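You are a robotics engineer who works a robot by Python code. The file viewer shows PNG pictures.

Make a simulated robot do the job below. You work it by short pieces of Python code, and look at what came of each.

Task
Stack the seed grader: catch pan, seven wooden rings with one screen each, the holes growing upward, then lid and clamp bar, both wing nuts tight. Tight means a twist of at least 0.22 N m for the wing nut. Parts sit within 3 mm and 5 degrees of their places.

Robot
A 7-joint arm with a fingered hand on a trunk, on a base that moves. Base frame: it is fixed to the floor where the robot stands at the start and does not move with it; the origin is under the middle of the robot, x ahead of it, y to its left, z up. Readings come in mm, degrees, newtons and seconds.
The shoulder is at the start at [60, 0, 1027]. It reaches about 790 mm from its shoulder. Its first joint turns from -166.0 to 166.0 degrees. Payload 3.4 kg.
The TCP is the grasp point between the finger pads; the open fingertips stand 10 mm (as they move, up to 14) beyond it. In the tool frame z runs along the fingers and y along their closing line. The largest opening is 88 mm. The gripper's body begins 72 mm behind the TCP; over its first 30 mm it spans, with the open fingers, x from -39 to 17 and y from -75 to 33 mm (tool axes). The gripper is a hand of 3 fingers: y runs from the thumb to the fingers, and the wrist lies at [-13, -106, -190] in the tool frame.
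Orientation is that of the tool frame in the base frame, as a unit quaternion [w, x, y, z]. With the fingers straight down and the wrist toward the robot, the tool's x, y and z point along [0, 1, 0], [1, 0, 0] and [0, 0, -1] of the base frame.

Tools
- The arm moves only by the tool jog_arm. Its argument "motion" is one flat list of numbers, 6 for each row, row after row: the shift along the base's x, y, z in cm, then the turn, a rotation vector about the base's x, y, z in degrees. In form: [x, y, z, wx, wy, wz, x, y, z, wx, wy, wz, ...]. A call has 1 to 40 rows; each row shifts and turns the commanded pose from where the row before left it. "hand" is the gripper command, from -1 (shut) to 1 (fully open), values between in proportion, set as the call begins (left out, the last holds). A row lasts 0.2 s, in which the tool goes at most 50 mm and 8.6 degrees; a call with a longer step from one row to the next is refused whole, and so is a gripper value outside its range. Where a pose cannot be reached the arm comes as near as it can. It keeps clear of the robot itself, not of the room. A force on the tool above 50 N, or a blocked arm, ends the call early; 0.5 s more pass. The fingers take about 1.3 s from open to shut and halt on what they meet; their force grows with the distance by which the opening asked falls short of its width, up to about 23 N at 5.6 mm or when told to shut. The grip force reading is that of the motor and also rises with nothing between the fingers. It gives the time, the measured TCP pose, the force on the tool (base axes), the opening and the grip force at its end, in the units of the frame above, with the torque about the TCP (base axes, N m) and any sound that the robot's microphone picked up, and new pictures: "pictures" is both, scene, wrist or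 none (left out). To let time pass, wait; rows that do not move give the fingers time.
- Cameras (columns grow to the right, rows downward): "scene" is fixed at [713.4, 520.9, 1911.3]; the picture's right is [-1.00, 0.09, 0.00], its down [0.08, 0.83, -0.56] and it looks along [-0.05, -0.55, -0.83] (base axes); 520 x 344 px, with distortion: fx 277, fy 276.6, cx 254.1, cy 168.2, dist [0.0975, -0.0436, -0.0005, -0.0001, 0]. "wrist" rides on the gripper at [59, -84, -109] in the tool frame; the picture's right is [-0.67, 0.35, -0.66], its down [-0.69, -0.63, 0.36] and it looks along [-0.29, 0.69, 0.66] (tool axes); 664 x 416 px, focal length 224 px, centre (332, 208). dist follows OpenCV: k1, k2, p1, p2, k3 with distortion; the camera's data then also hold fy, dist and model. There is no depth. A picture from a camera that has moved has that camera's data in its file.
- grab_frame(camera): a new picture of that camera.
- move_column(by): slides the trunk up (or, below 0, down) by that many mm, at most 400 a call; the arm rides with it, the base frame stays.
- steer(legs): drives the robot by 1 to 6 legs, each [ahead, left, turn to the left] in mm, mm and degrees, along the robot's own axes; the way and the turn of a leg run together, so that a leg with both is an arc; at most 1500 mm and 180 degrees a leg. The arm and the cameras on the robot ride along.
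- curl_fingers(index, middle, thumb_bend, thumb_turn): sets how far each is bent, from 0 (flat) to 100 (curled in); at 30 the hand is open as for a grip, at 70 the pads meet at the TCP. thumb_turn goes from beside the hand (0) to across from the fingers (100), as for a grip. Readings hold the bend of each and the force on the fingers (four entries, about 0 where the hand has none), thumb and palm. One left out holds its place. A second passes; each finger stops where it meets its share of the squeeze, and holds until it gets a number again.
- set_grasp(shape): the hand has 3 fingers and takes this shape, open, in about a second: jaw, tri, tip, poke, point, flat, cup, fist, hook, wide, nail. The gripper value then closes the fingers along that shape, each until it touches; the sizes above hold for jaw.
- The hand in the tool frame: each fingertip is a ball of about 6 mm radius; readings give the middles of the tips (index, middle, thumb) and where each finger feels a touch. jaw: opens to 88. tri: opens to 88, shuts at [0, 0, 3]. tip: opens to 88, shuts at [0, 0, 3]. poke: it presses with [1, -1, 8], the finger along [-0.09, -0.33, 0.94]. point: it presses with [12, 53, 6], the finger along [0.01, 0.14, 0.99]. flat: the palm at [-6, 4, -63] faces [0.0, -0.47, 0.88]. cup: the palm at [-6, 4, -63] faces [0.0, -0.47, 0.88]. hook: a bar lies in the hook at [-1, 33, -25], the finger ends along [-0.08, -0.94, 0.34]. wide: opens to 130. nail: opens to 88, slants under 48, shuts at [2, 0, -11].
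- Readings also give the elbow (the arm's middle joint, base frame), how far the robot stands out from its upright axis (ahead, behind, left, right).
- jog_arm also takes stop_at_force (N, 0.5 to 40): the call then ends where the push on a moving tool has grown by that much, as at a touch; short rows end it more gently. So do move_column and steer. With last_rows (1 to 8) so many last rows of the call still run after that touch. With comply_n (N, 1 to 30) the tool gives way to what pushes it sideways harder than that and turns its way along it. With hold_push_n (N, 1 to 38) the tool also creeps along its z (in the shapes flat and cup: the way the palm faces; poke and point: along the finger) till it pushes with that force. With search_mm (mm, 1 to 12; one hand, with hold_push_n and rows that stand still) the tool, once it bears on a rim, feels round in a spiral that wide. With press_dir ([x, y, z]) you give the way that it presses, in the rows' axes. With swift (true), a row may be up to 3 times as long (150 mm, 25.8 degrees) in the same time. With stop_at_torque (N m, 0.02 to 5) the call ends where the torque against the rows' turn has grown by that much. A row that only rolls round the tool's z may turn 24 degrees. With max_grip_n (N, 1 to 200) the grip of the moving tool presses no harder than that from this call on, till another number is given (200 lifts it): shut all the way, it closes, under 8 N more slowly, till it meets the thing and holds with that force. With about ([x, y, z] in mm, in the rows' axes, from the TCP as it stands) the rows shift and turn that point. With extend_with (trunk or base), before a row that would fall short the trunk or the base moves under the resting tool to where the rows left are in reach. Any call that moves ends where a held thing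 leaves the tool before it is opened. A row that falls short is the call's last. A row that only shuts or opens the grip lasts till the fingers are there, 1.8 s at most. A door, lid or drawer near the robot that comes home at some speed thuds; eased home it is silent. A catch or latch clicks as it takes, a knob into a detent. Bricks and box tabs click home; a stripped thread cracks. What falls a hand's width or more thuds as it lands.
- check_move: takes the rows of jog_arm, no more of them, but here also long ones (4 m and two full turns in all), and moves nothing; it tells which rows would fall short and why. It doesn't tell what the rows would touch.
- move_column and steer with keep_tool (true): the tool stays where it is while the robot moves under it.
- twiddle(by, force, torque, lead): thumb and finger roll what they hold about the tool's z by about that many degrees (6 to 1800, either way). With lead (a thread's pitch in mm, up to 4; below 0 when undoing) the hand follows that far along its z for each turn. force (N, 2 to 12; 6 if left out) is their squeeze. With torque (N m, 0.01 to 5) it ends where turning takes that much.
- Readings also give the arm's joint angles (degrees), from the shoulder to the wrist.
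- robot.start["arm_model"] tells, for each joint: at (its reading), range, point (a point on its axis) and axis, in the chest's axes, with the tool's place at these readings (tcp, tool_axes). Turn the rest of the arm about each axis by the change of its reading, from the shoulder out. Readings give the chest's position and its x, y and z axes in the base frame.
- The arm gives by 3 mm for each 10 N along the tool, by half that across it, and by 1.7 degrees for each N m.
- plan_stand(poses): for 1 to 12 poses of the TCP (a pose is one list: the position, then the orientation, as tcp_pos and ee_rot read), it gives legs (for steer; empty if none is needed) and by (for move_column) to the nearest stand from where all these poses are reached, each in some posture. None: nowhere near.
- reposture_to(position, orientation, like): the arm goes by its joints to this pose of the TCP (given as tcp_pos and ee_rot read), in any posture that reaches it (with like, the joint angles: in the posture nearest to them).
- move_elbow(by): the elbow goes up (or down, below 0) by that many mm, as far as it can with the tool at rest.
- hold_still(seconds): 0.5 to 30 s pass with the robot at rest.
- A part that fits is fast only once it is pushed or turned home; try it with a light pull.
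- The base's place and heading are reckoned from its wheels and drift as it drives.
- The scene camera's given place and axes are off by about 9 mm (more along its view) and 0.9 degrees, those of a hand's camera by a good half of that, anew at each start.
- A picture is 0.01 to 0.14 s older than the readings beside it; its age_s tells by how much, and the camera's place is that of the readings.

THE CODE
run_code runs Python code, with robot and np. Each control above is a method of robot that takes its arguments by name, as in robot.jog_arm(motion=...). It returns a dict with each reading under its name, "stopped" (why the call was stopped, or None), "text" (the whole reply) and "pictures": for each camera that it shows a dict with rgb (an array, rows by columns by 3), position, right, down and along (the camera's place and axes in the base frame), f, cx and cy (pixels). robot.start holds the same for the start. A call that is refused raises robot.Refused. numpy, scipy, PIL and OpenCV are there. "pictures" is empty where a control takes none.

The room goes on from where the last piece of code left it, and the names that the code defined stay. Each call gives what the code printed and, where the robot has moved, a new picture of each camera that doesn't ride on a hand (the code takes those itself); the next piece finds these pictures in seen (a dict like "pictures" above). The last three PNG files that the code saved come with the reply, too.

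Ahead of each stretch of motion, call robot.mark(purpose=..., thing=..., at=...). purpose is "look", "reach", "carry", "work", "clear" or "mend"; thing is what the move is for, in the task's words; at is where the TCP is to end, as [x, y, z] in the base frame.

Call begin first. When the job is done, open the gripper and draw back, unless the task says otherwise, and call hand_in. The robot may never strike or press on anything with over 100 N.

Request:
begin()

```text
The code runs in /workdir/runs/start0.
time_s: 0.0
tcp_pos: [272.1, -225.4, 1247.0]
ee_rot: [0.002, 0.707, 0.707, 0.001]
contact_force: [-0.2, -0.6, 0.7]
torque: [0.02, 0.01, 0.0]
grip_width: 87.4
grasp_force: 0.1
shape: jaw
bend: [30.0, 30.0, 30.0, 97.0]
finger forces: [0.1, 0.1, 0.1, 0.0, 0.1, 0.0]
fingertips: [[5.8, 48.9, 2.5], [-9.5, 50.0, 3.1], [0.3, -50.1, 1.0]]
joint angles: [-19.2, -26.5, -52.1, 78.3, -0.2, 87.3, -35.6]
elbow: [-24.9, -56.8, 1270.2]
trunk travel left (down, up): [-500.0, 90.0]
robot x, y, heading: [-1.5, 1.1, -0.1]
stands out: [336.0, 245.0, 239.0, 288.0]
chest position: [-0.8, 0.5, 1026.7]
chest axes: [[1.0, 0.0, 0.0009], [0.0, 1.0, -0.0001], [-0.0009, 0.0001, 1.0]]
at 0 s; pictures: scene
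```

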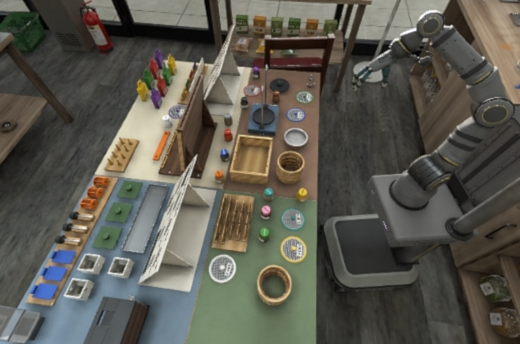

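```python
import cv2, json
from PIL import Image
s=robot.start
for k,v in s.items():
    if k not in('pictures','text'): print(k, v)
print(s['pictures'].keys())
p=s['pictures']['scene']
print({k:v for k,v in p.items() if k!='rgb'})
im=Image.fromarray(p['rgb'])
im.crop((190,40,350,330)).resize((160*5,290*5),Image.LANCZOS).save('a.png')
w=robot.grab_frame(camera='wrist')
print(w.keys())
pw=w['pictures']['wrist']
print({k:v for k,v in pw.items() if k!='rgb'})
Image.fromarray(pw['rgb']).resize((1328,832),Image.LANCZOS).save('b.png')
```

```text
stopped None
time_s 0.0
tcp_pos [272.1, -225.4, 1247.0]
ee_rot [0.002, 0.707, 0.707, 0.001]
contact_force [-0.2, -0.6, 0.7]
torque [0.02, 0.01, 0.0]
grip_width 87.4
grasp_force 0.1
shape jaw
bend [30.0, 30.0, 30.0, 97.0]
finger forces [0.1, 0.1, 0.1, 0.0, 0.1, 0.0]
fingertips [[5.8, 48.9, 2.5], [-9.5, 50.0, 3.1], [0.3, -50.1, 1.0]]
joint angles [-19.2, -26.5, -52.1, 78.3, -0.2, 87.3, -35.6]
elbow [-24.9, -56.8, 1270.2]
trunk travel left (down, up) [-500.0, 90.0]
robot x, y, heading [-1.5, 1.1, -0.1]
stands out [336.0, 245.0, 239.0, 288.0]
chest position [-0.8, 0.5, 1026.7]
chest axes [[1.0, 0.0, 0.0009], [0.0, 1.0, -0.0001], [-0.0009, 0.0001, 1.0]]
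arm_model {'at': [-19.23, -26.55, -52.05, 78.29, -0.16, 87.25, -35.62], 'range': [[-164.0, 164.0], [-84.0, 118.0], [-147.0, 147.0], [2.0, 147.0], [-164.0, 164.0], [-115.0, 115.0], [-172.0, 172.0]], 'point': [[60.8, -0.1, -153.2], [60.9, -0.2, 0.3], [28.0, -11.7, 70.2], [-22.1, -57.8, 242.7], [25.8, -116.6, 315.5], [168.9, -239.5, 410.6], [211.0, -239.5, 354.6]], 'axis': [[-0.0009, 0.0001, -1.0], [-0.3293, 0.9442, 0.0004], [-0.4212, -0.1473, 0.8949], [0.4638, 0.8129, 0.3521], [0.6777, -0.5816, 0.45], [0.4654, 0.813, 0.3499], [0.6011, -0.0002, -0.7992]], 'slides': [False, False, False, False, False, False, False], 'tcp': [274.6, -226.9, 220.7], 'tool_axes': [[0.0, 1.0, -0.0003], [1.0, 0.0, -0.0009], [-0.0009, -0.0003, -1.0]]}
dict_keys(['scene', 'wrist'])
{'position': array([ 713.4,  520.9, 1911.3]), 'right': array([-0.9957,  0.0927,  0.    ]), 'down': array([ 0.077 ,  0.8273, -0.5565]), 'along': array([-0.0516, -0.5541, -0.8309]), 'f': 277.0, 'cx': 254.1, 'cy': 168.2, 'fy': 276.6, 'dist': array([ 0.0975, -0.0436, -0.0005, -0.0001,  0.    ]), 'model': 'radial', 'age_s': 0.107}
dict_keys(['stopped', 'text', 'taken', 'pictures'])
{'position': array([ 188.3, -168.2, 1356.3]), 'right': array([ 0.347 , -0.6694,  0.6568]), 'down': array([-0.6283, -0.6859, -0.3671]), 'along': array([ 0.6963, -0.2853, -0.6586]), 'f': 223.6, 'cx': 332.0, 'cy': 208.0, 'age_s': 0.118}
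at 0 s; pictures: a.png, b.png
```

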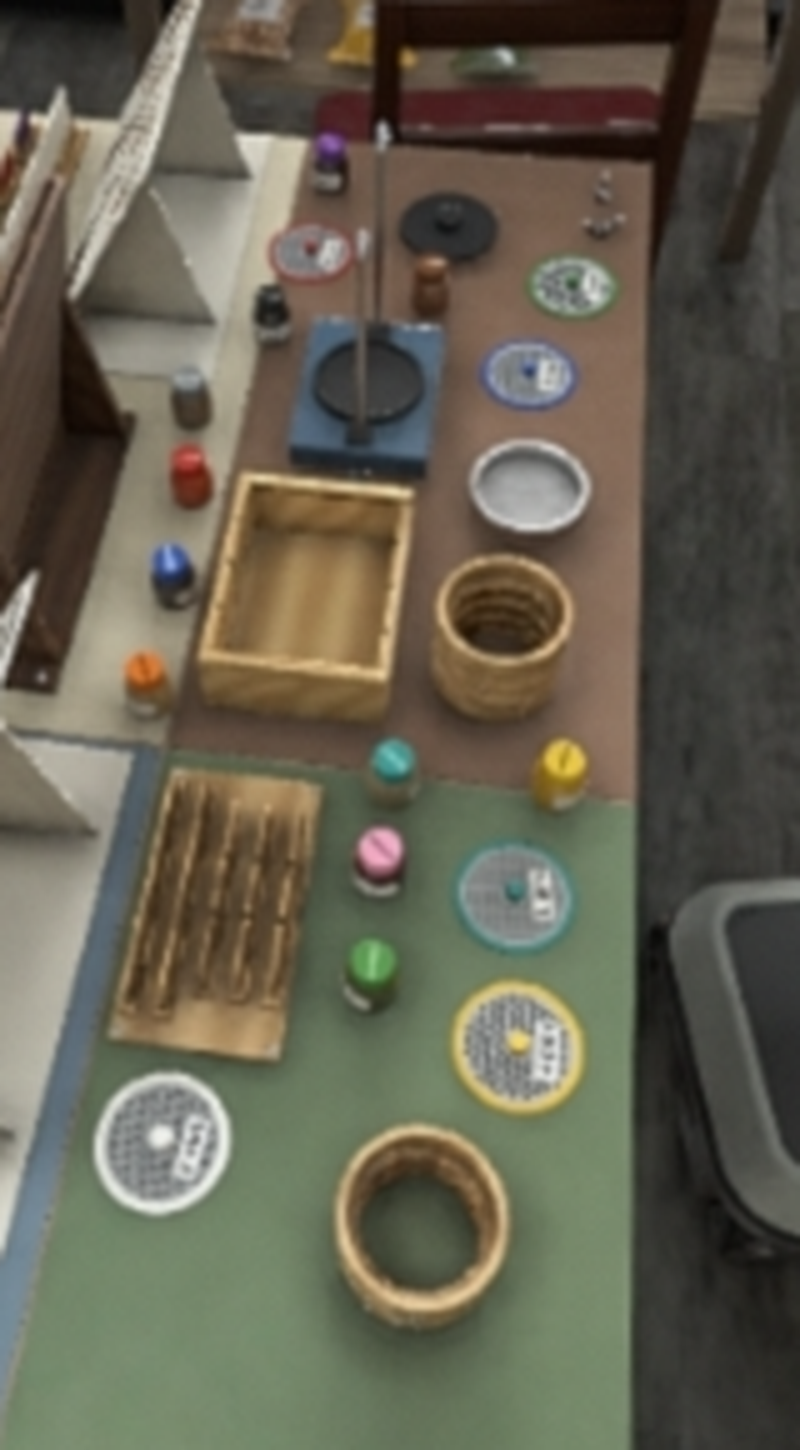

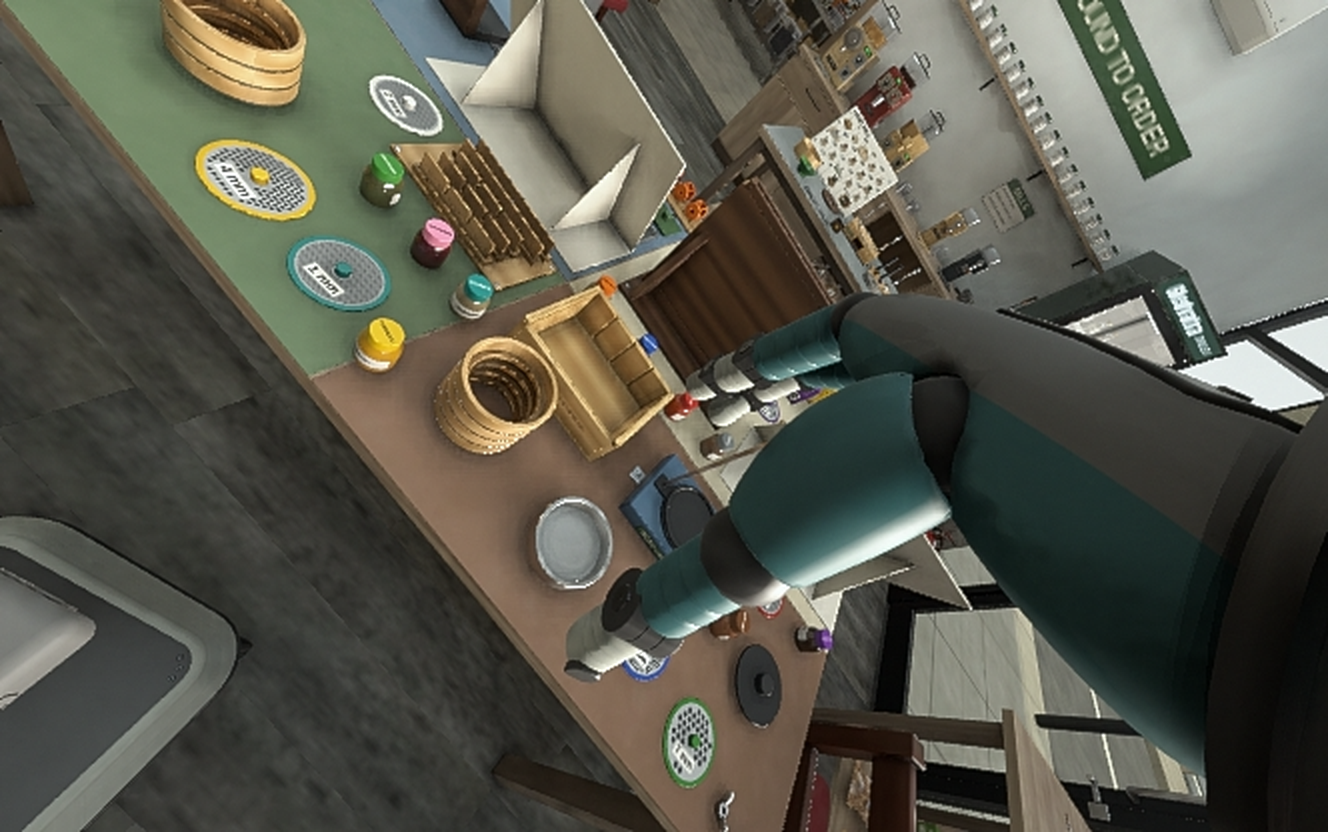

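```python
P0=s['pictures']['scene']; W0=pw
def crop(p,box,k,name):
    im=Image.fromarray(p['rgb'] if isinstance(p,dict) else p).crop(box)
    im.resize((im.width*k,im.height*k),Image.BICUBIC).save(name)
crop(P0,(90,30,250,200),7,'a.png')
crop(P0,(230,50,330,160),10,'b.png')
crop(P0,(0,160,230,344),5,'c.png')
```

```text
at 0 s; pictures: a.png, b.png, c.png
```

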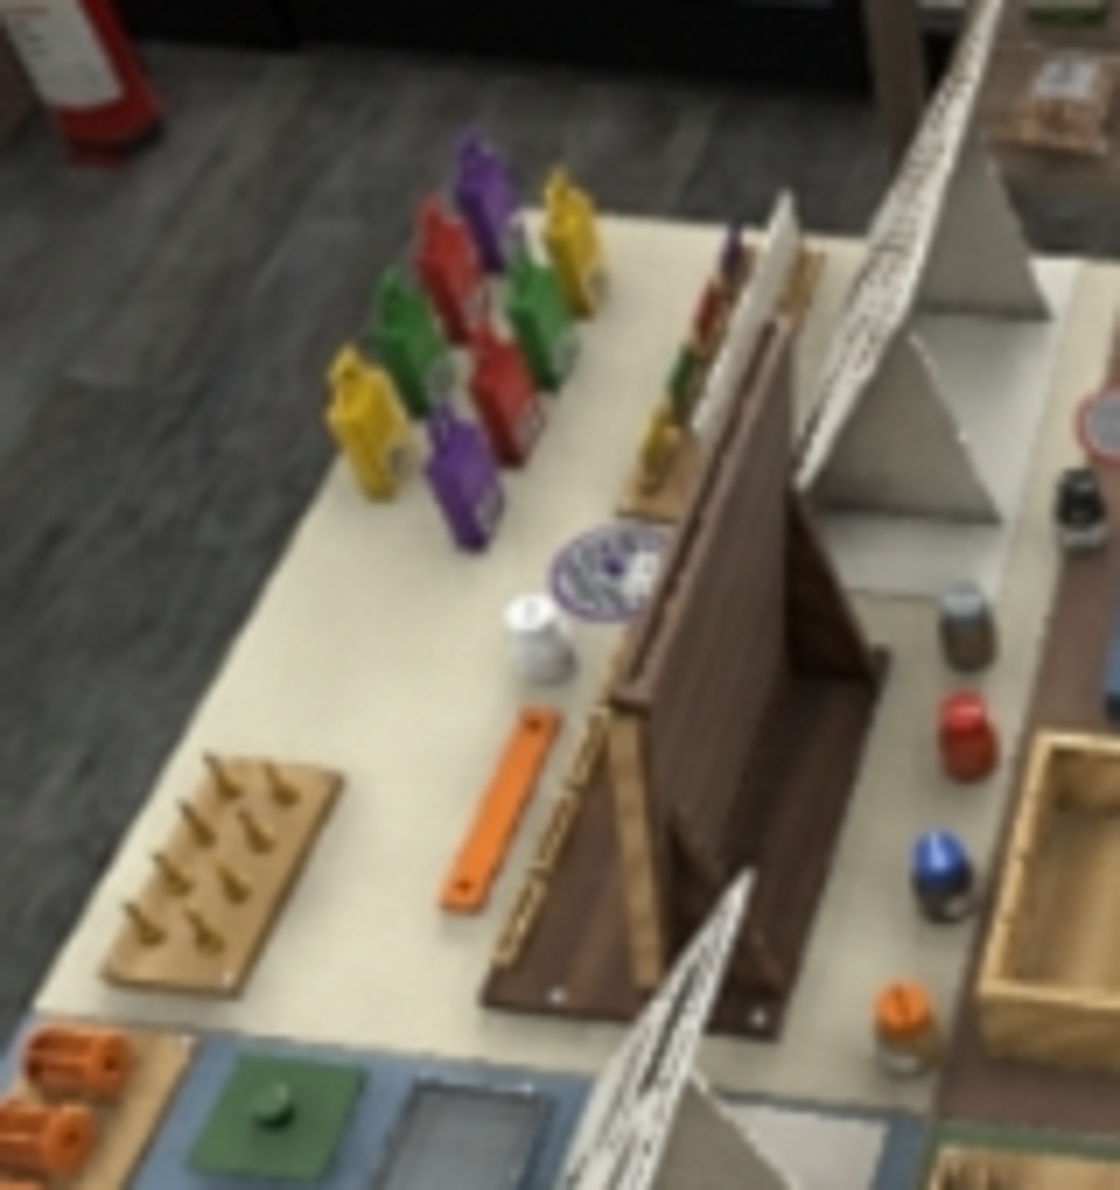

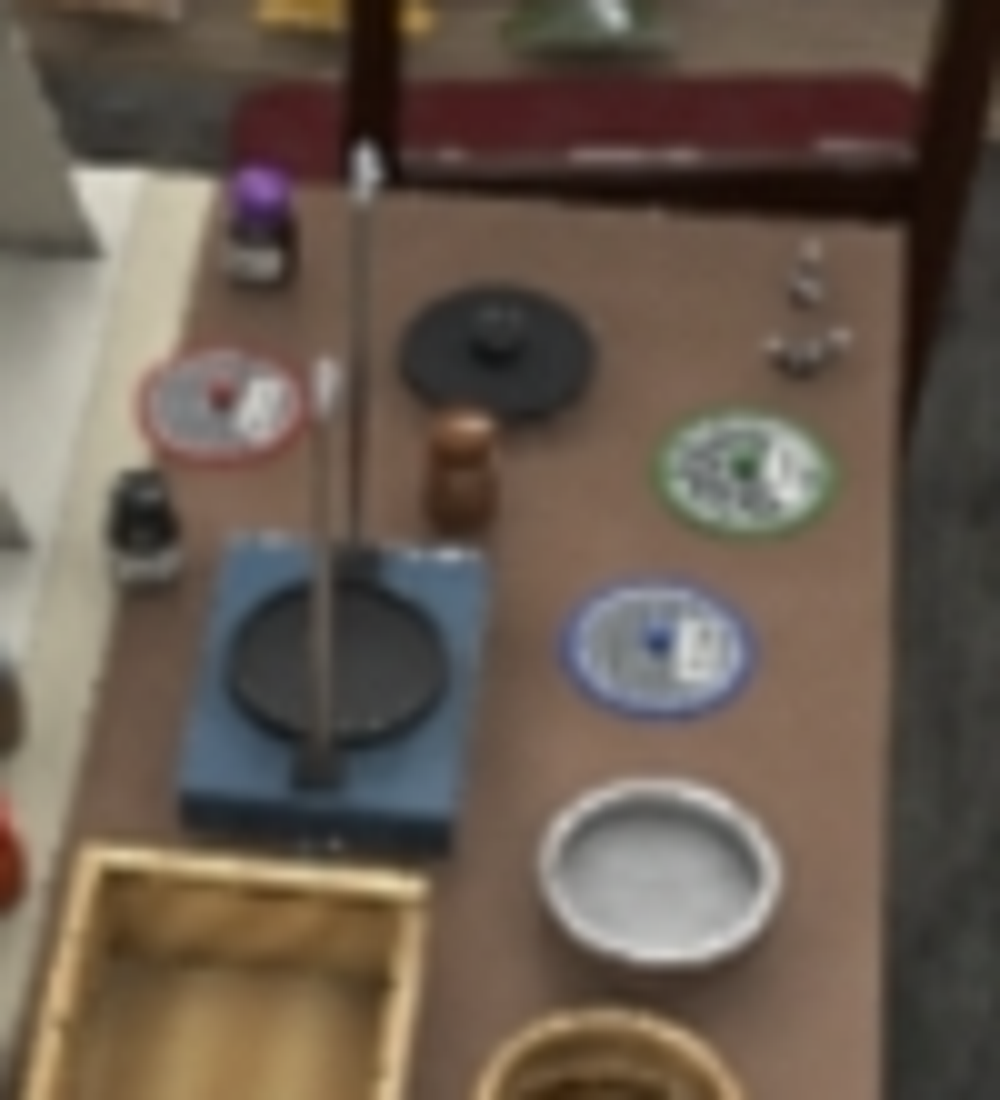

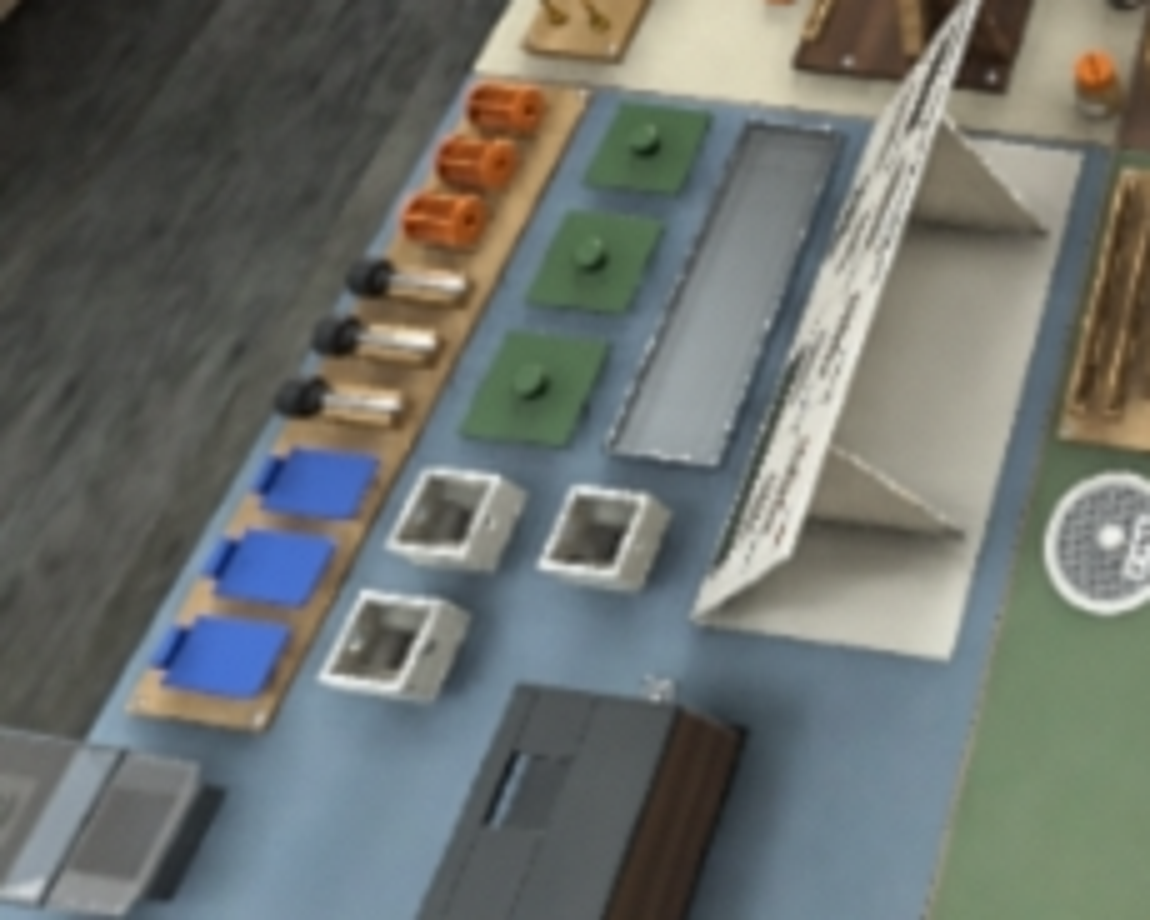

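```python
from scipy.spatial.transform import Rotation as Rot
from scipy.optimize import least_squares
np.set_printoptions(precision=2,suppress=True,linewidth=160)
def Kmat(p): return np.array([[p['f'],0,p['cx']],[0,p.get('fy',p['f']),p['cy']],[0,0,1.]])
def Rcam(p): 
    M=np.array([p['right'],p['down'],p['along']],float).T
    u,_,vt=np.linalg.svd(M); return u@vt
def ray(p,uv):
    d=np.array(p.get('dist',np.zeros(5)),float)
    n=cv2.undistortPoints(np.array(uv,float).reshape(-1,1,2),Kmat(p),d).reshape(-1,2)
    v=np.c_[n,np.ones(len(n))]@Rcam(p).T
    v/=np.linalg.norm(v,axis=1)[:,None]
    return v[0] if np.ndim(uv)==1 else v
def proj(p,X):
    X=np.array(X,float); c=(X.reshape(-1,3)-p['position'])@Rcam(p)
    d=np.array(p.get('dist',np.zeros(5)),float)
    uv,_=cv2.projectPoints(c,np.zeros(3),np.zeros(3),Kmat(p),d)
    uv=uv.reshape(-1,2); return uv[0] if X.ndim==1 else uv
def onz(p,uv,z):
    v=ray(p,uv); o=np.array(p['position'])
    if v.ndim==1: return o+v*(z-o[2])/v[2]
    return o+v*((z-o[2])/v[:,2])[:,None]
def tri(obs):
    A=np.zeros((3,3));b=np.zeros(3)
    for p,uv in obs:
        v=ray(p,uv);M=np.eye(3)-np.outer(v,v);A+=M;b+=M@p['position']
    X=np.linalg.solve(A,b)
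    return X,[np.linalg.norm(np.cross(X-p['position'],ray(p,uv))) for p,uv in obs]
def s5(x,y): return (190+(x+.5)/5-.5,40+(y+.5)/5-.5)
def w2(x,y): return ((x+.5)/2-.5,(y+.5)/2-.5)
pairs={'yellow':((518,1046),(255,180)),'teal':((515,896),(339,273)),'white':((163,1142),(406,104)),'green':((573,287),(689,742)),'lid':((449,228),(758,686)),'pan':((530,486),(573,541)),'ringA':((505,609),(510,379)),'corner':((630,802),(314,377))}
for k,(a,b) in pairs.items(): print(k,*tri([(P0,s5(*a)),(W0,w2(*b))]))
```

```text
yellow [535.65 182.75 823.7 ] [np.float64(9.78014300787431), np.float64(9.780143007874097)]
teal [516.16  58.11 825.56] [np.float64(10.310390709740846), np.float64(10.310390709741036)]
white [813.12 229.89 826.89] [np.float64(8.685635789605037), np.float64(8.685635789605161)]
green [ 331.87 -624.95  858.84] [np.float64(1.7532405208721977), np.float64(1.753240520872372)]
lid [ 452.1  -735.39  854.69] [np.float64(0.4359266589261605), np.float64(0.43592665892621935)]
pan [ 430.78 -348.38  866.36] [np.float64(5.855034345987126), np.float64(5.855034345987297)]
ringA [ 495.38 -161.01  930.86] [np.float64(7.312452117603207), np.float64(7.312452117603331)]
corner [402.57 -20.93 825.16] [np.float64(11.758093130538931), np.float64(11.7580931305389)]
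at 0 s; pictures: none, as the robot has not moved
```

```python
def ortho(p,z,x0,x1,y0,y1,res=1.0,grid=100,name=None):
    # picture: up = +x, left = +y
    xs=np.arange(x1,x0,-res); ys=np.arange(y1,y0,-res)
    X,Y=np.meshgrid(xs,ys,indexing='ij')
    P=np.c_[X.ravel(),Y.ravel(),np.full(X.size,z)]
    c=(P-p['position'])@Rcam(p)
    a=c[:,0]/c[:,2]; b=c[:,1]/c[:,2]
    d=np.array(p.get('dist',np.zeros(5)),float); r2=a*a+b*b
    f=1+d[0]*r2+d[1]*r2**2+d[4]*r2**3
    aa=a*f+2*d[2]*a*b+d[3]*(r2+2*a*a); bb=b*f+d[2]*(r2+2*b*b)+2*d[3]*a*b
    u=aa*p['f']+p['cx']; v=bb*p.get('fy',p['f'])+p['cy']
    bad=(c[:,2]<=1)|((r2>2.2)&(d[0]!=0)); u[bad]=-100
    im=cv2.remap(p['rgb'],u.reshape(X.shape).astype('f4'),v.reshape(X.shape).astype('f4'),cv2.INTER_CUBIC)
    im=np.ascontiguousarray(im)
    if grid:
        ov=im.copy()
        for gx in np.arange(np.ceil(x0/grid)*grid,x1,grid):
            r=int(round((x1-gx)/res)); cv2.line(ov,(0,r),(im.shape[1],r),(255,255,0),1)
        for gy in np.arange(np.ceil(y0/grid)*grid,y1,grid):
            r=int(round((y1-gy)/res)); cv2.line(ov,(r,0),(r,im.shape[0]),(255,255,0),1)
        im=cv2.addWeighted(ov,0.35,im,0.65,0)
        for gx in np.arange(np.ceil(x0/grid)*grid,x1,grid):
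            r=int(round((x1-gx)/res)); cv2.putText(im,str(int(gx)),(2,r-2),0,0.4,(255,255,0),1)
        for gy in np.arange(np.ceil(y0/grid)*grid,y1,grid):
            r=int(round((y1-gy)/res)); cv2.putText(im,str(int(gy)),(r+2,12),0,0.4,(255,255,0),1)
    if name: Image.fromarray(im).save(name)
    return im
_=ortho(P0,840,150,1450,-1050,650,1.25,100,'a.png')
_=ortho(W0,840,150,1450,-1050,650,1.25,100,'b.png')
_=ortho(P0,0,-800,3000,-2600,1400,3.5,500,'c.png')
```

```text
at 0 s; pictures: a.png, b.png, c.png
```

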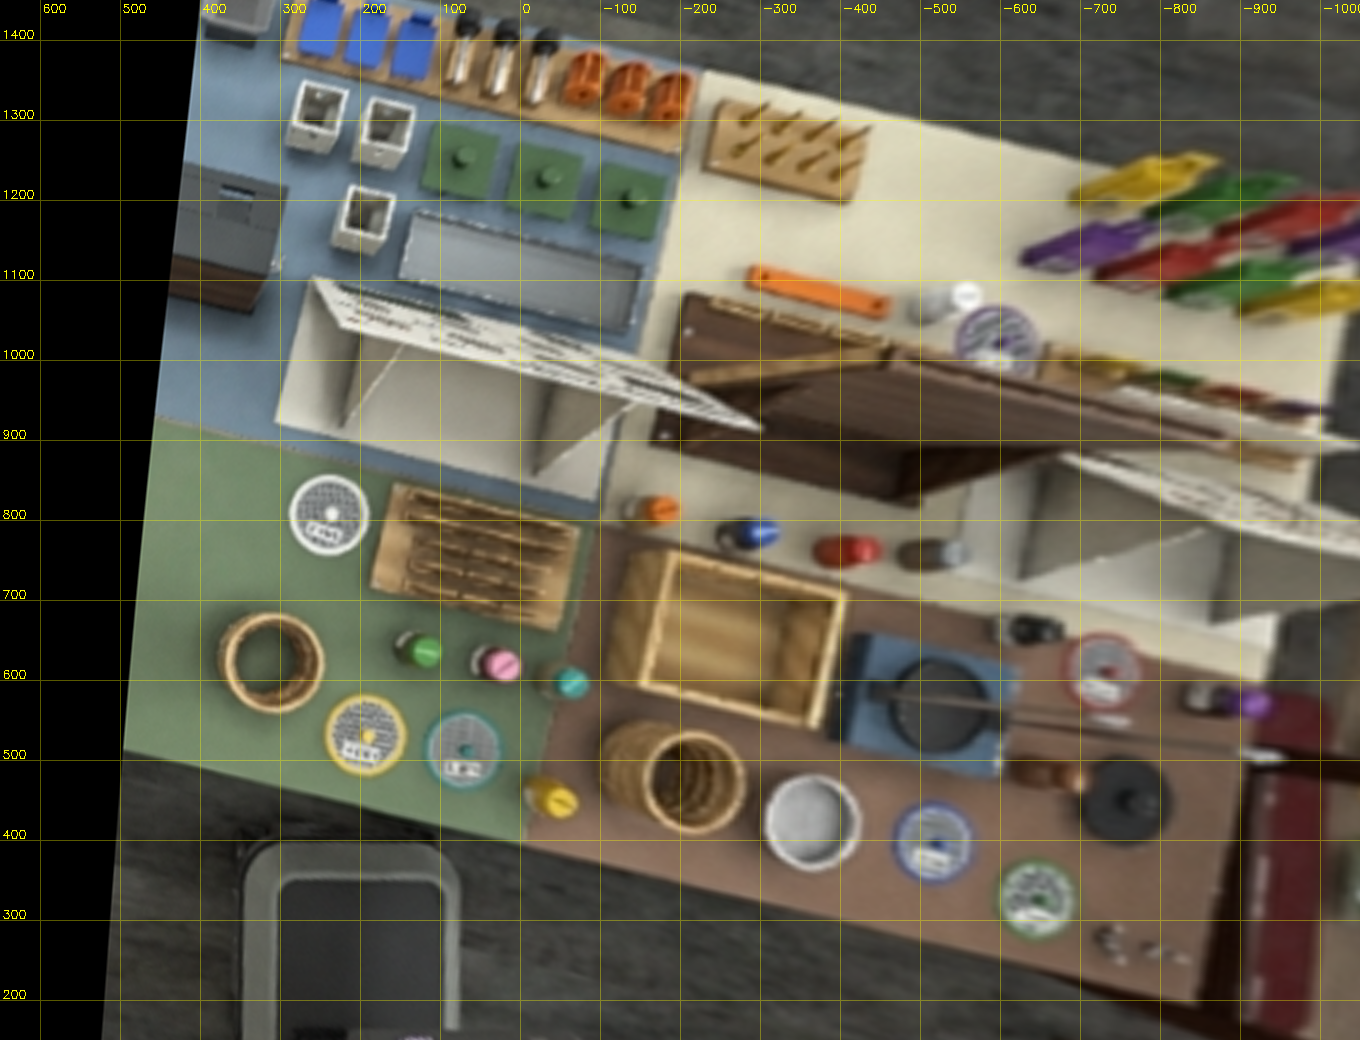

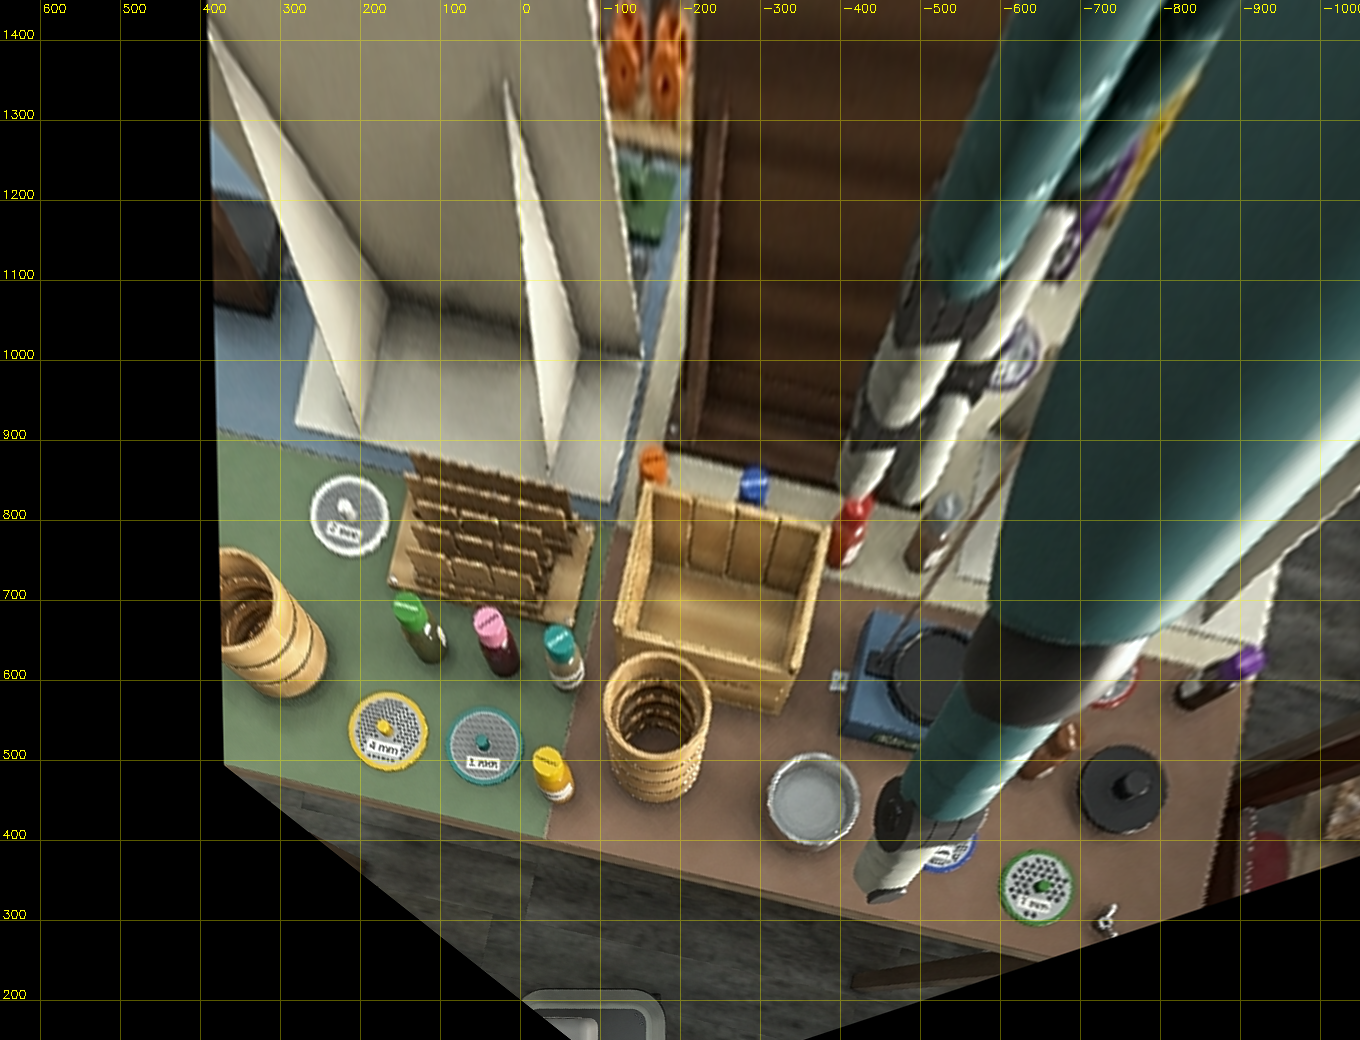

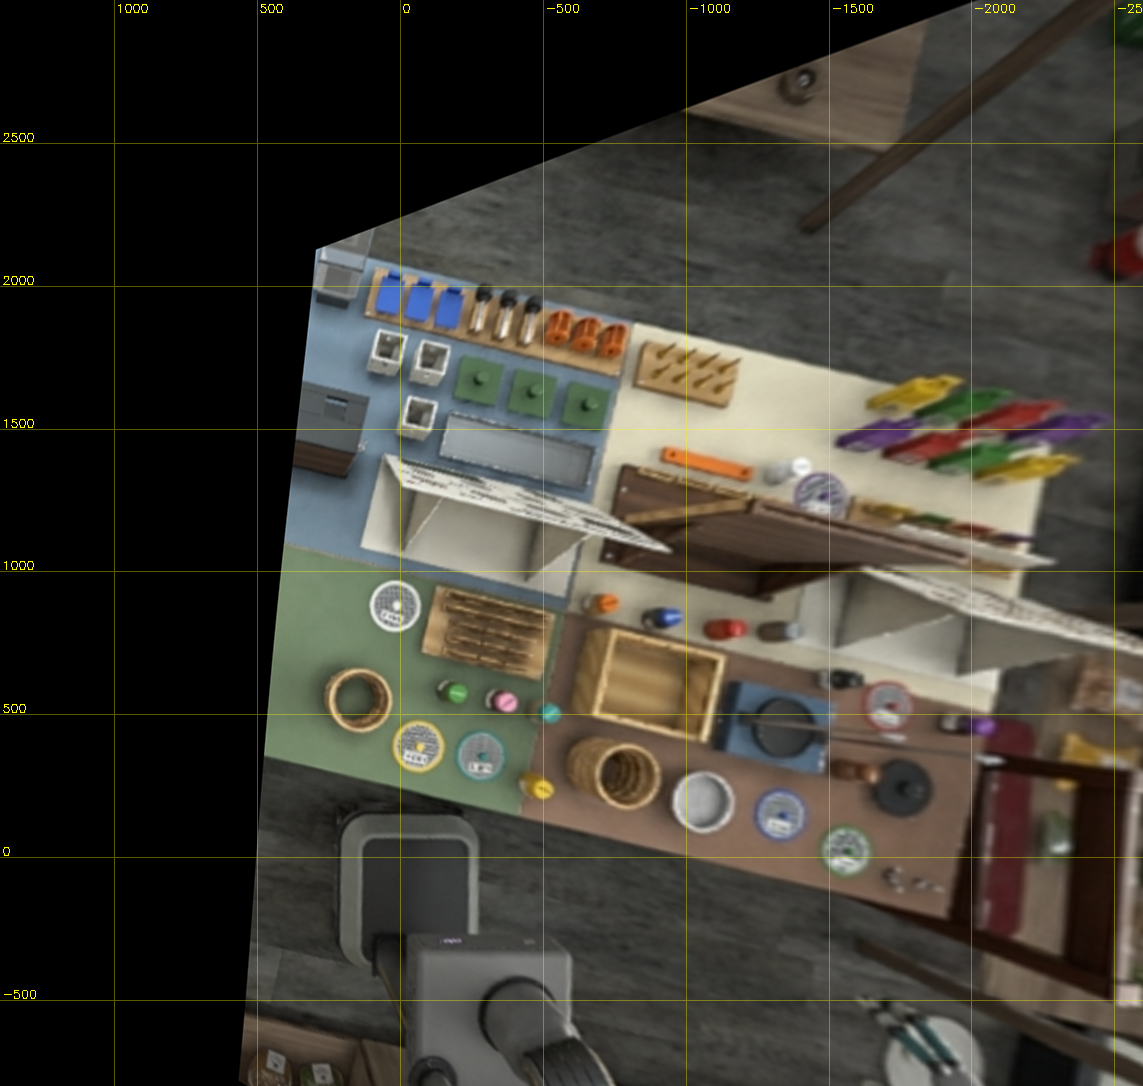

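```python
crop(P0,(300,0,520,344),4,'a.png')
crop(P0,(0,0,400,120),4,'b.png')
crop(W0,(60,0,420,416),3,'c.png')
print(s['text'])
for nm,pos in {'purple':[1020,-595,860],'bar':[1085,-372,850]}.items():
    print(nm,robot.plan_stand(poses=[pos+[0,0.707,0.707,0]])['text'])
```

```text
time_s: 0.0
tcp_pos: [272.1, -225.4, 1247.0]
ee_rot: [0.002, 0.707, 0.707, 0.001]
contact_force: [-0.2, -0.6, 0.7]
torque: [0.02, 0.01, 0.0]
grip_width: 87.4
grasp_force: 0.1
shape: jaw
bend: [30.0, 30.0, 30.0, 97.0]
finger forces: [0.1, 0.1, 0.1, 0.0, 0.1, 0.0]
fingertips: [[5.8, 48.9, 2.5], [-9.5, 50.0, 3.1], [0.3, -50.1, 1.0]]
joint angles: [-19.2, -26.5, -52.1, 78.3, -0.2, 87.3, -35.6]
elbow: [-24.9, -56.8, 1270.2]
trunk travel left (down, up): [-500.0, 90.0]
robot x, y, heading: [-1.5, 1.1, -0.1]
stands out: [336.0, 245.0, 239.0, 288.0]
chest position: [-0.8, 0.5, 1026.7]
chest axes: [[1.0, 0.0, 0.0009], [0.0, 1.0, -0.0001], [-0.0009, 0.0001, 1.0]]
purple legs: [[825.0, -1050.0, 0.0], [0.0, 0.0, 90.0]]
by: -200.0
bar legs: None
by: None
at 0 s; pictures: scene, a.png, b.png, c.png
```

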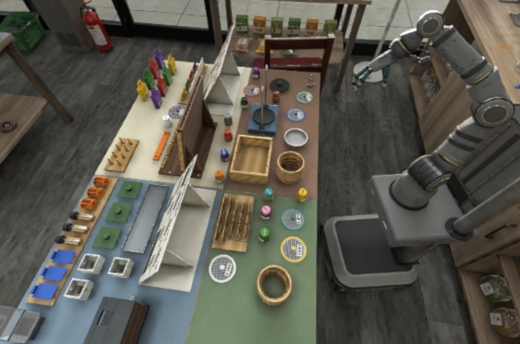

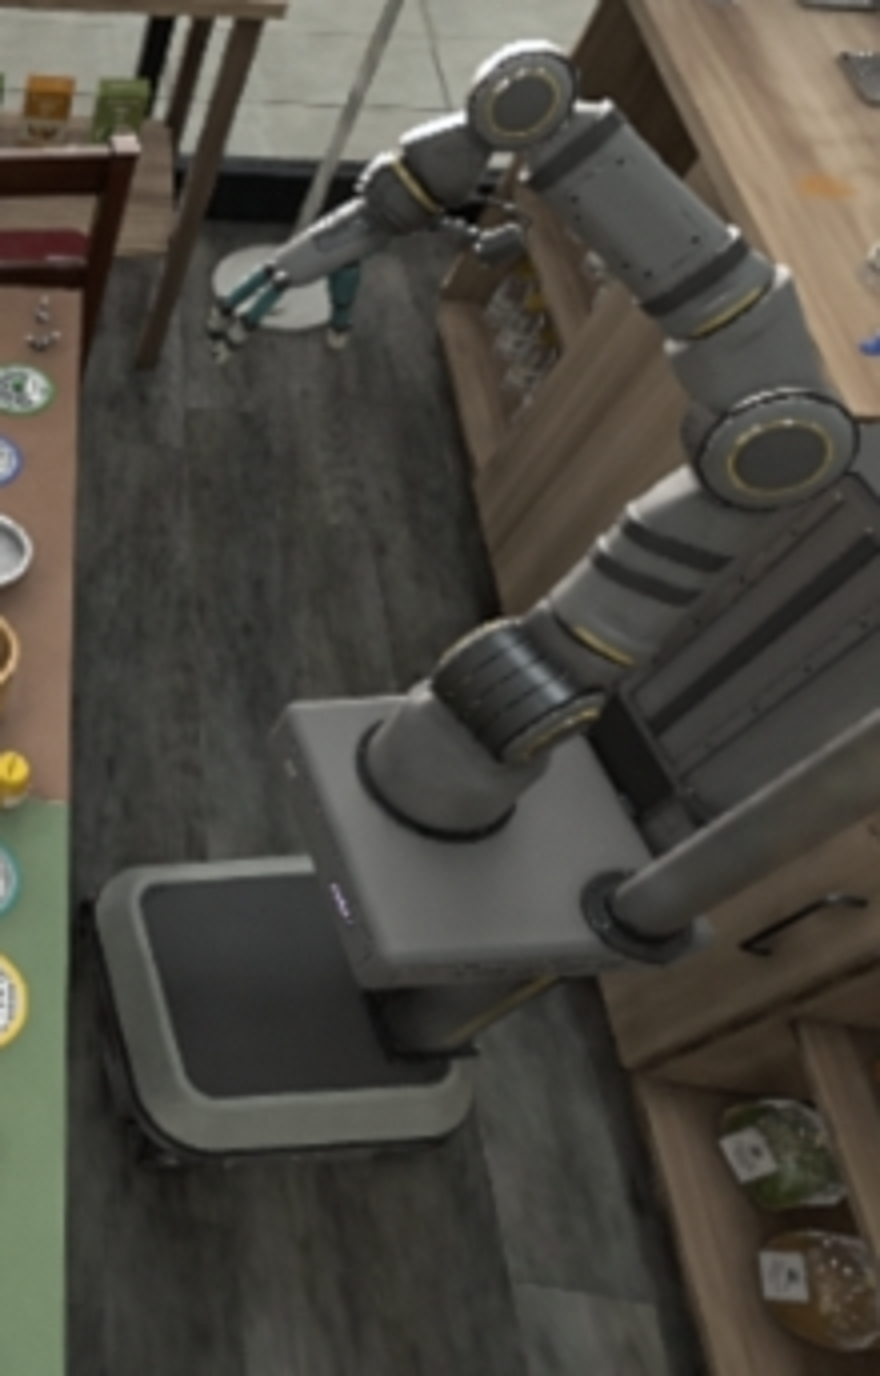

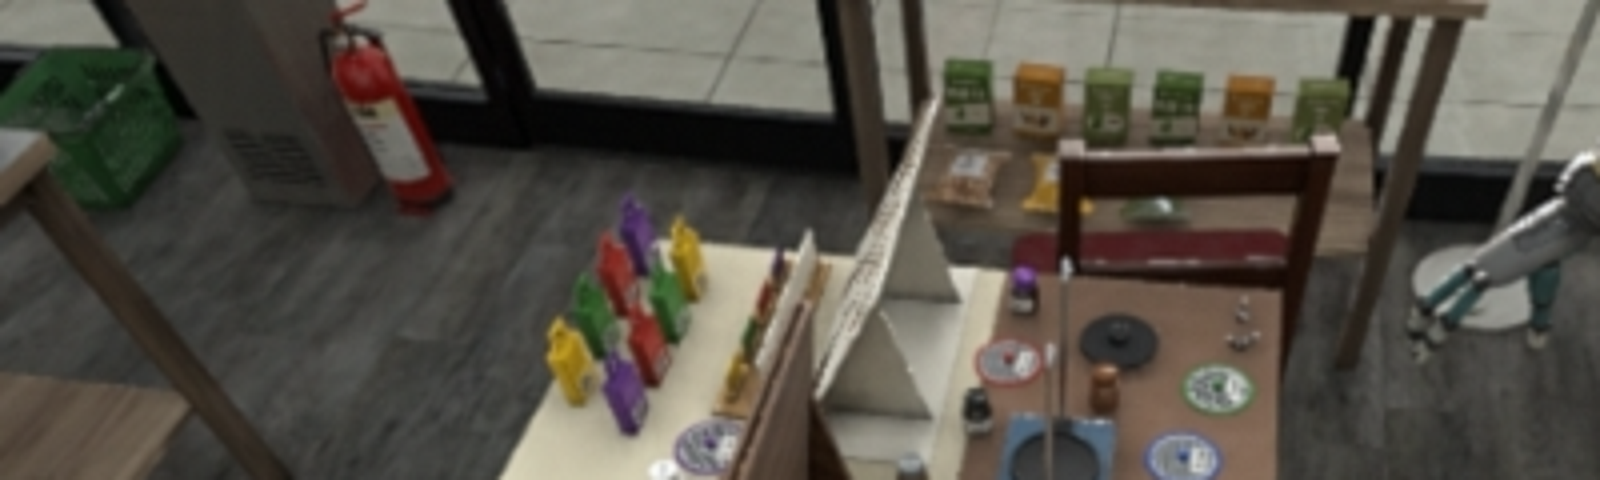

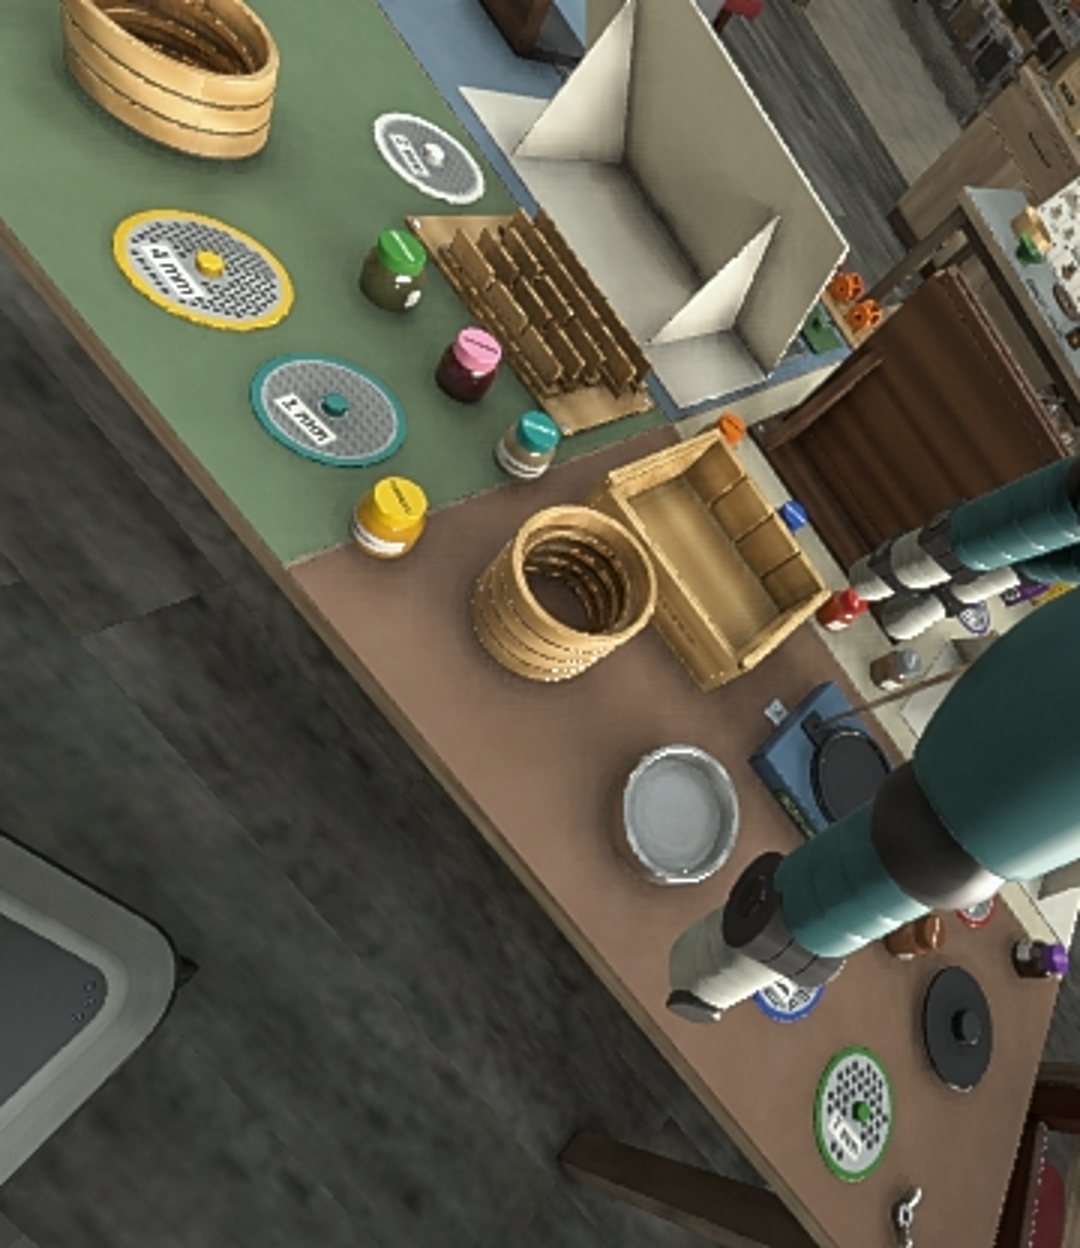

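```python
AM=s['arm_model']
def fk(q,full=False):
    T=np.eye(4); pts=[]
    for i in range(7):
        a=np.array(AM['axis'][i]);a/=np.linalg.norm(a);p=np.array(AM['point'][i])
        pts.append(T[:3,:3]@p+T[:3,3])
        R=Rot.from_rotvec(a*np.radians(q[i]-AM['at'][i])).as_matrix()
        M=np.eye(4);M[:3,:3]=R;M[:3,3]=p-R@p;T=T@M
    R=T[:3,:3]@np.array(AM['tool_axes']).T; t=T[:3,:3]@np.array(AM['tcp'])+T[:3,3]
    return (t,R,np.array(pts)) if full else (t,R)
print(fk(AM['at'],True))
def q2R(q): return Rot.from_quat([q[1],q[2],q[3],q[0]]).as_matrix()
def R2q(R):
    x,y,z,w=Rot.from_matrix(R).as_quat(); return [float(w),float(x),float(y),float(z)]
RD=np.array([[0,1,0],[1,0,0],[0,0,-1.]]).T
def Rz(a): return Rot.from_euler('z',a,degrees=True).as_matrix()
def Rdown(yaw): return Rz(yaw)@RD
for uv in [(372.5,176),(396,237),(477,233)]: print('ped',onz(P0,uv,865))
for uv in [(326,222),(345,286),(417,280)]: print('base',onz(P0,uv,200),onz(P0,uv,150))
print('counter foot',onz(P0,(410,80),0),onz(P0,(456,266),0),onz(P0,(478,343),0),onz(P0,(425,152),0))
print('far table leg',onz(P0,(73,124),0))
q=R2q(Rdown(-13))
S={'grader':[570,-515,890],'gtop':[570,-515,1200],'pan':[430,-350,860],'A':[495,-161,930],'B':[630,310,860],'yel':[535,183,850],'teal':[516,58,850],'white':[810,230,850],'red':[612,-728,850],'green':[332,-640,850],'lid':[452,-750,860],'nut':[260,-790,850]}
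for names in (['grader','gtop','pan','A'],['grader','gtop','pan','A','teal','yel','red','green','lid','nut'],['grader','gtop','pan','A','teal','yel','white','B'],list(S)):
    print(names,robot.plan_stand(poses=[S[n]+q for n in names])['text'])
```

```text
(array([ 274.6, -226.9,  220.7]), array([[ 0.,  1., -0.],
       [ 1.,  0., -0.],
       [-0., -0., -1.]]), array([[  60.8,   -0.1, -153.2],
       [  60.9,   -0.2,    0.3],
       [  28. ,  -11.7,   70.2],
       [ -22.1,  -57.8,  242.7],
       [  25.8, -116.6,  315.5],
       [ 168.9, -239.5,  410.6],
       [ 211. , -239.5,  354.6]]))
ped [134.32 -87.39 865.  ]
ped [138.98 188.33 865.  ]
ped [-164.01  196.    865.  ]
base [ 179.26 -155.48  200.  ] [ 163.65 -175.24  150.  ]
base [167.57 231.21 200.  ] [151.63 222.74 150.  ]
base [-244.71  229.46  200.  ] [-272.71  220.95  150.  ]
counter foot [-1080.62 -1680.59    -0.  ] [-639.19  130.21    0.  ] [-549.72  544.19    0.  ] [-847.3 -783.4    0. ]
far table leg [ 2166.04 -1378.73     0.  ]
['grader', 'gtop', 'pan', 'A'] legs: [[75.0, -525.0, 0.0]]
by: 0.0
['grader', 'gtop', 'pan', 'A', 'teal', 'yel', 'red', 'green', 'lid', 'nut'] legs: None
by: None
['grader', 'gtop', 'pan', 'A', 'teal', 'yel', 'white', 'B'] legs: None
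by: None
['grader', 'gtop', 'pan', 'A', 'B', 'yel', 'teal', 'white', 'red', 'green', 'lid', 'nut'] legs: None
by: None
at 0 s; pictures: scene
```

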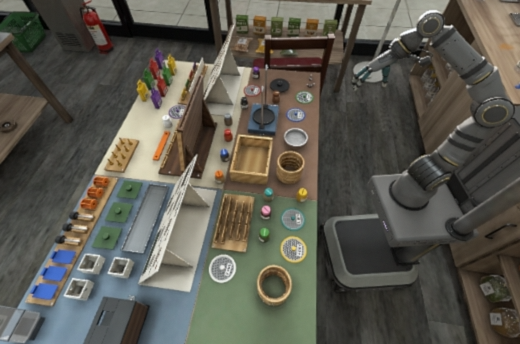

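```python
LIM=np.array(AM['range'])
def ik(t,R,q0=None):
    q0=np.array(AM['at'] if q0 is None else q0,float)
    def f(q):
        tt,RR=fk(q); return np.r_[tt-t,300*Rot.from_matrix(RR@R.T).as_rotvec(),0.01*(q-q0)]
    r=least_squares(f,np.clip(q0,LIM[:,0]+.1,LIM[:,1]-.1),bounds=(LIM[:,0],LIM[:,1]))
    return r.x,np.linalg.norm(r.fun[:6])
for z in (850,865,880): print(z,onz(P0,(409.5,193.5),z),onz(P0,(372.5,176),z),onz(P0,(393,243),z-30))
TH=-13.0
ST={k:Rz(-TH)@np.array(v,float) for k,v in S.items()}
for ys in (-60,-120,-350):
  for zc in (1027,):
    print('stand',ys,zc)
    for k,v in ST.items():
        rel=v-np.array([200,ys,zc])
        yaw=0 if k in('grader','gtop','red','pan') else np.degrees(np.arctan2(rel[1],rel[0]-60))
        q,e=ik(rel,Rdown(yaw)); print('  ',k,v.round(),round(yaw),q.round(),round(e,1))
```

```text
850 [  3.06   3.27 850.  ] [126.01 -96.11 850.  ] [135.05 196.64 820.  ]
865 [ 13.1   10.59 865.  ] [134.32 -87.39 865.  ] [142.99 201.1  835.  ]
880 [ 23.14  17.91 880.  ] [142.62 -78.66 880.  ] [150.94 205.56 850.  ]
stand -60 1027
   grader [ 671. -374.  890.] 0 [ -87.  -57. -111.   91.  -42.   36.  -22.] 0.0
   gtop [ 671. -374. 1200.] 0 [-120.  -49.  -98.   19.  -46.   95.  -29.] 0.1
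   pan [ 498. -244.  860.] 0 [-35. -34. -88. 146. -13.  14. -48.] 0.0
   A [519. -46. 930.] 3 [ 64. -45.  50. 147.  64.  49. -56.] 43.9
   B [544. 444. 860.] 61 [-67.  42. -10.  83.  21.  19. -17.] 0.0
   yel [480. 299. 850.] 58 [-50.  16.   6. 128.  16.  -0. -18.] 0.0
   teal [490. 173. 850.] 45 [-21.   1.  21. 147. -23.  -4.  20.] 9.7
   white [738. 406. 850.] 44 [-50.  68. -18.  39.  24.  38. -10.] 0.0
   red [ 760. -572.  850.] 0 [-122.  -84. -137.   14.  -12.   56.  -58.] 65.9
   green [ 467. -549.  850.] -67 [ 45.  37. -30.  99.  60.  18. -50.] 0.0
   lid [ 609. -629.  860.] -58 [ 50.  69. -30.  39.  37.  40. -14.] 0.0
   nut [ 431. -711.  850.] -75 [ -88.  -79. -123.   33.  -65.   47.   15.] 0.0
stand -120 1027
   grader [ 671. -374.  890.] 0 [ -87.  -47. -113.  104.  -38.   28.  -16.] 0.0
   gtop [ 671. -374. 1200.] 0 [ 17.  23. -39.  52.  42.  84. -46.] 0.0
   pan [ 498. -244.  860.] 0 [  70.   -3.   24.  147.   68.   30. -106.] 34.1
   A [519. -46. 930.] 16 [ 49. -42.  49. 147.  63.  44. -55.] 36.8
   B [544. 444. 860.] 63 [-69.  54. -13.  62.  20.  28. -13.] 0.0
   yel [480. 299. 850.] 62 [-61.  24.  -1. 115.  19.   4. -20.] 0.0
   teal [490. 173. 850.] 52 [-35.   8.  15. 139.   1.  -4.  -5.] 0.0
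   white [738. 406. 850.] 48 [-49.  82. -18.  14.  20.  45.  -4.] 24.8
   red [ 760. -572.  850.] 0 [-125.  -84. -132.   14.  -19.   59.  -53.] 27.3
   green [ 467. -549.  850.] -64 [ 27.  32. -44. 114.  84.  19. -72.] 0.0
   lid [ 609. -629.  860.] -56 [ 40.  54. -30.  68.  45.  29. -28.] 0.0
   nut [ 431. -711.  850.] -74 [ -74.  -65. -123.   69.  -76.   39.   36.] 0.0
stand -350 1027
   grader [ 671. -374.  890.] 0 [-17.   8. -24. 129.  47.  10. -50.] 0.0
   gtop [ 671. -374. 1200.] 0 [-32.  -7. -34.  83.  -2.  66.  -3.] 0.0
   pan [ 498. -244.  860.] 0 [  1.  -7.  36. 147. -52.  22.  83.] 57.6
   A [519. -46. 930.] 50 [-59.  -1. -11. 130.   5.  14.  -7.] 0.0
   B [544. 444. 860.] 70 [-69.  83.   7.  14.  -8.  34.   2.] 139.6
   yel [480. 299. 850.] 71 [-73.  82. -21.  14.  23.  48.  -4.] 3.4
   teal [490. 173. 850.] 66 [-71.  41.  -9.  86.  20.  16. -17.] 0.0
   white [738. 406. 850.] 58 [-56.  84.   8.  14. -11.  29.   3.] 185.2
   red [ 760. -572.  850.] 0 [ 16.  41. -20.  89.  64.  32. -77.] 0.0
   green [ 467. -549.  850.] -44 [ 79.  -2.  31. 147.  62.   4. -66.] 42.3
   lid [ 609. -629.  860.] -39 [ 37.  18.  -4. 122.  36.   4. -37.] 0.0
   nut [ 431. -711.  850.] -65 [  1.  32. -71. 133. 103.  27. -88.] 0.0
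at 0 s; pictures: none, as the robot has not moved
```

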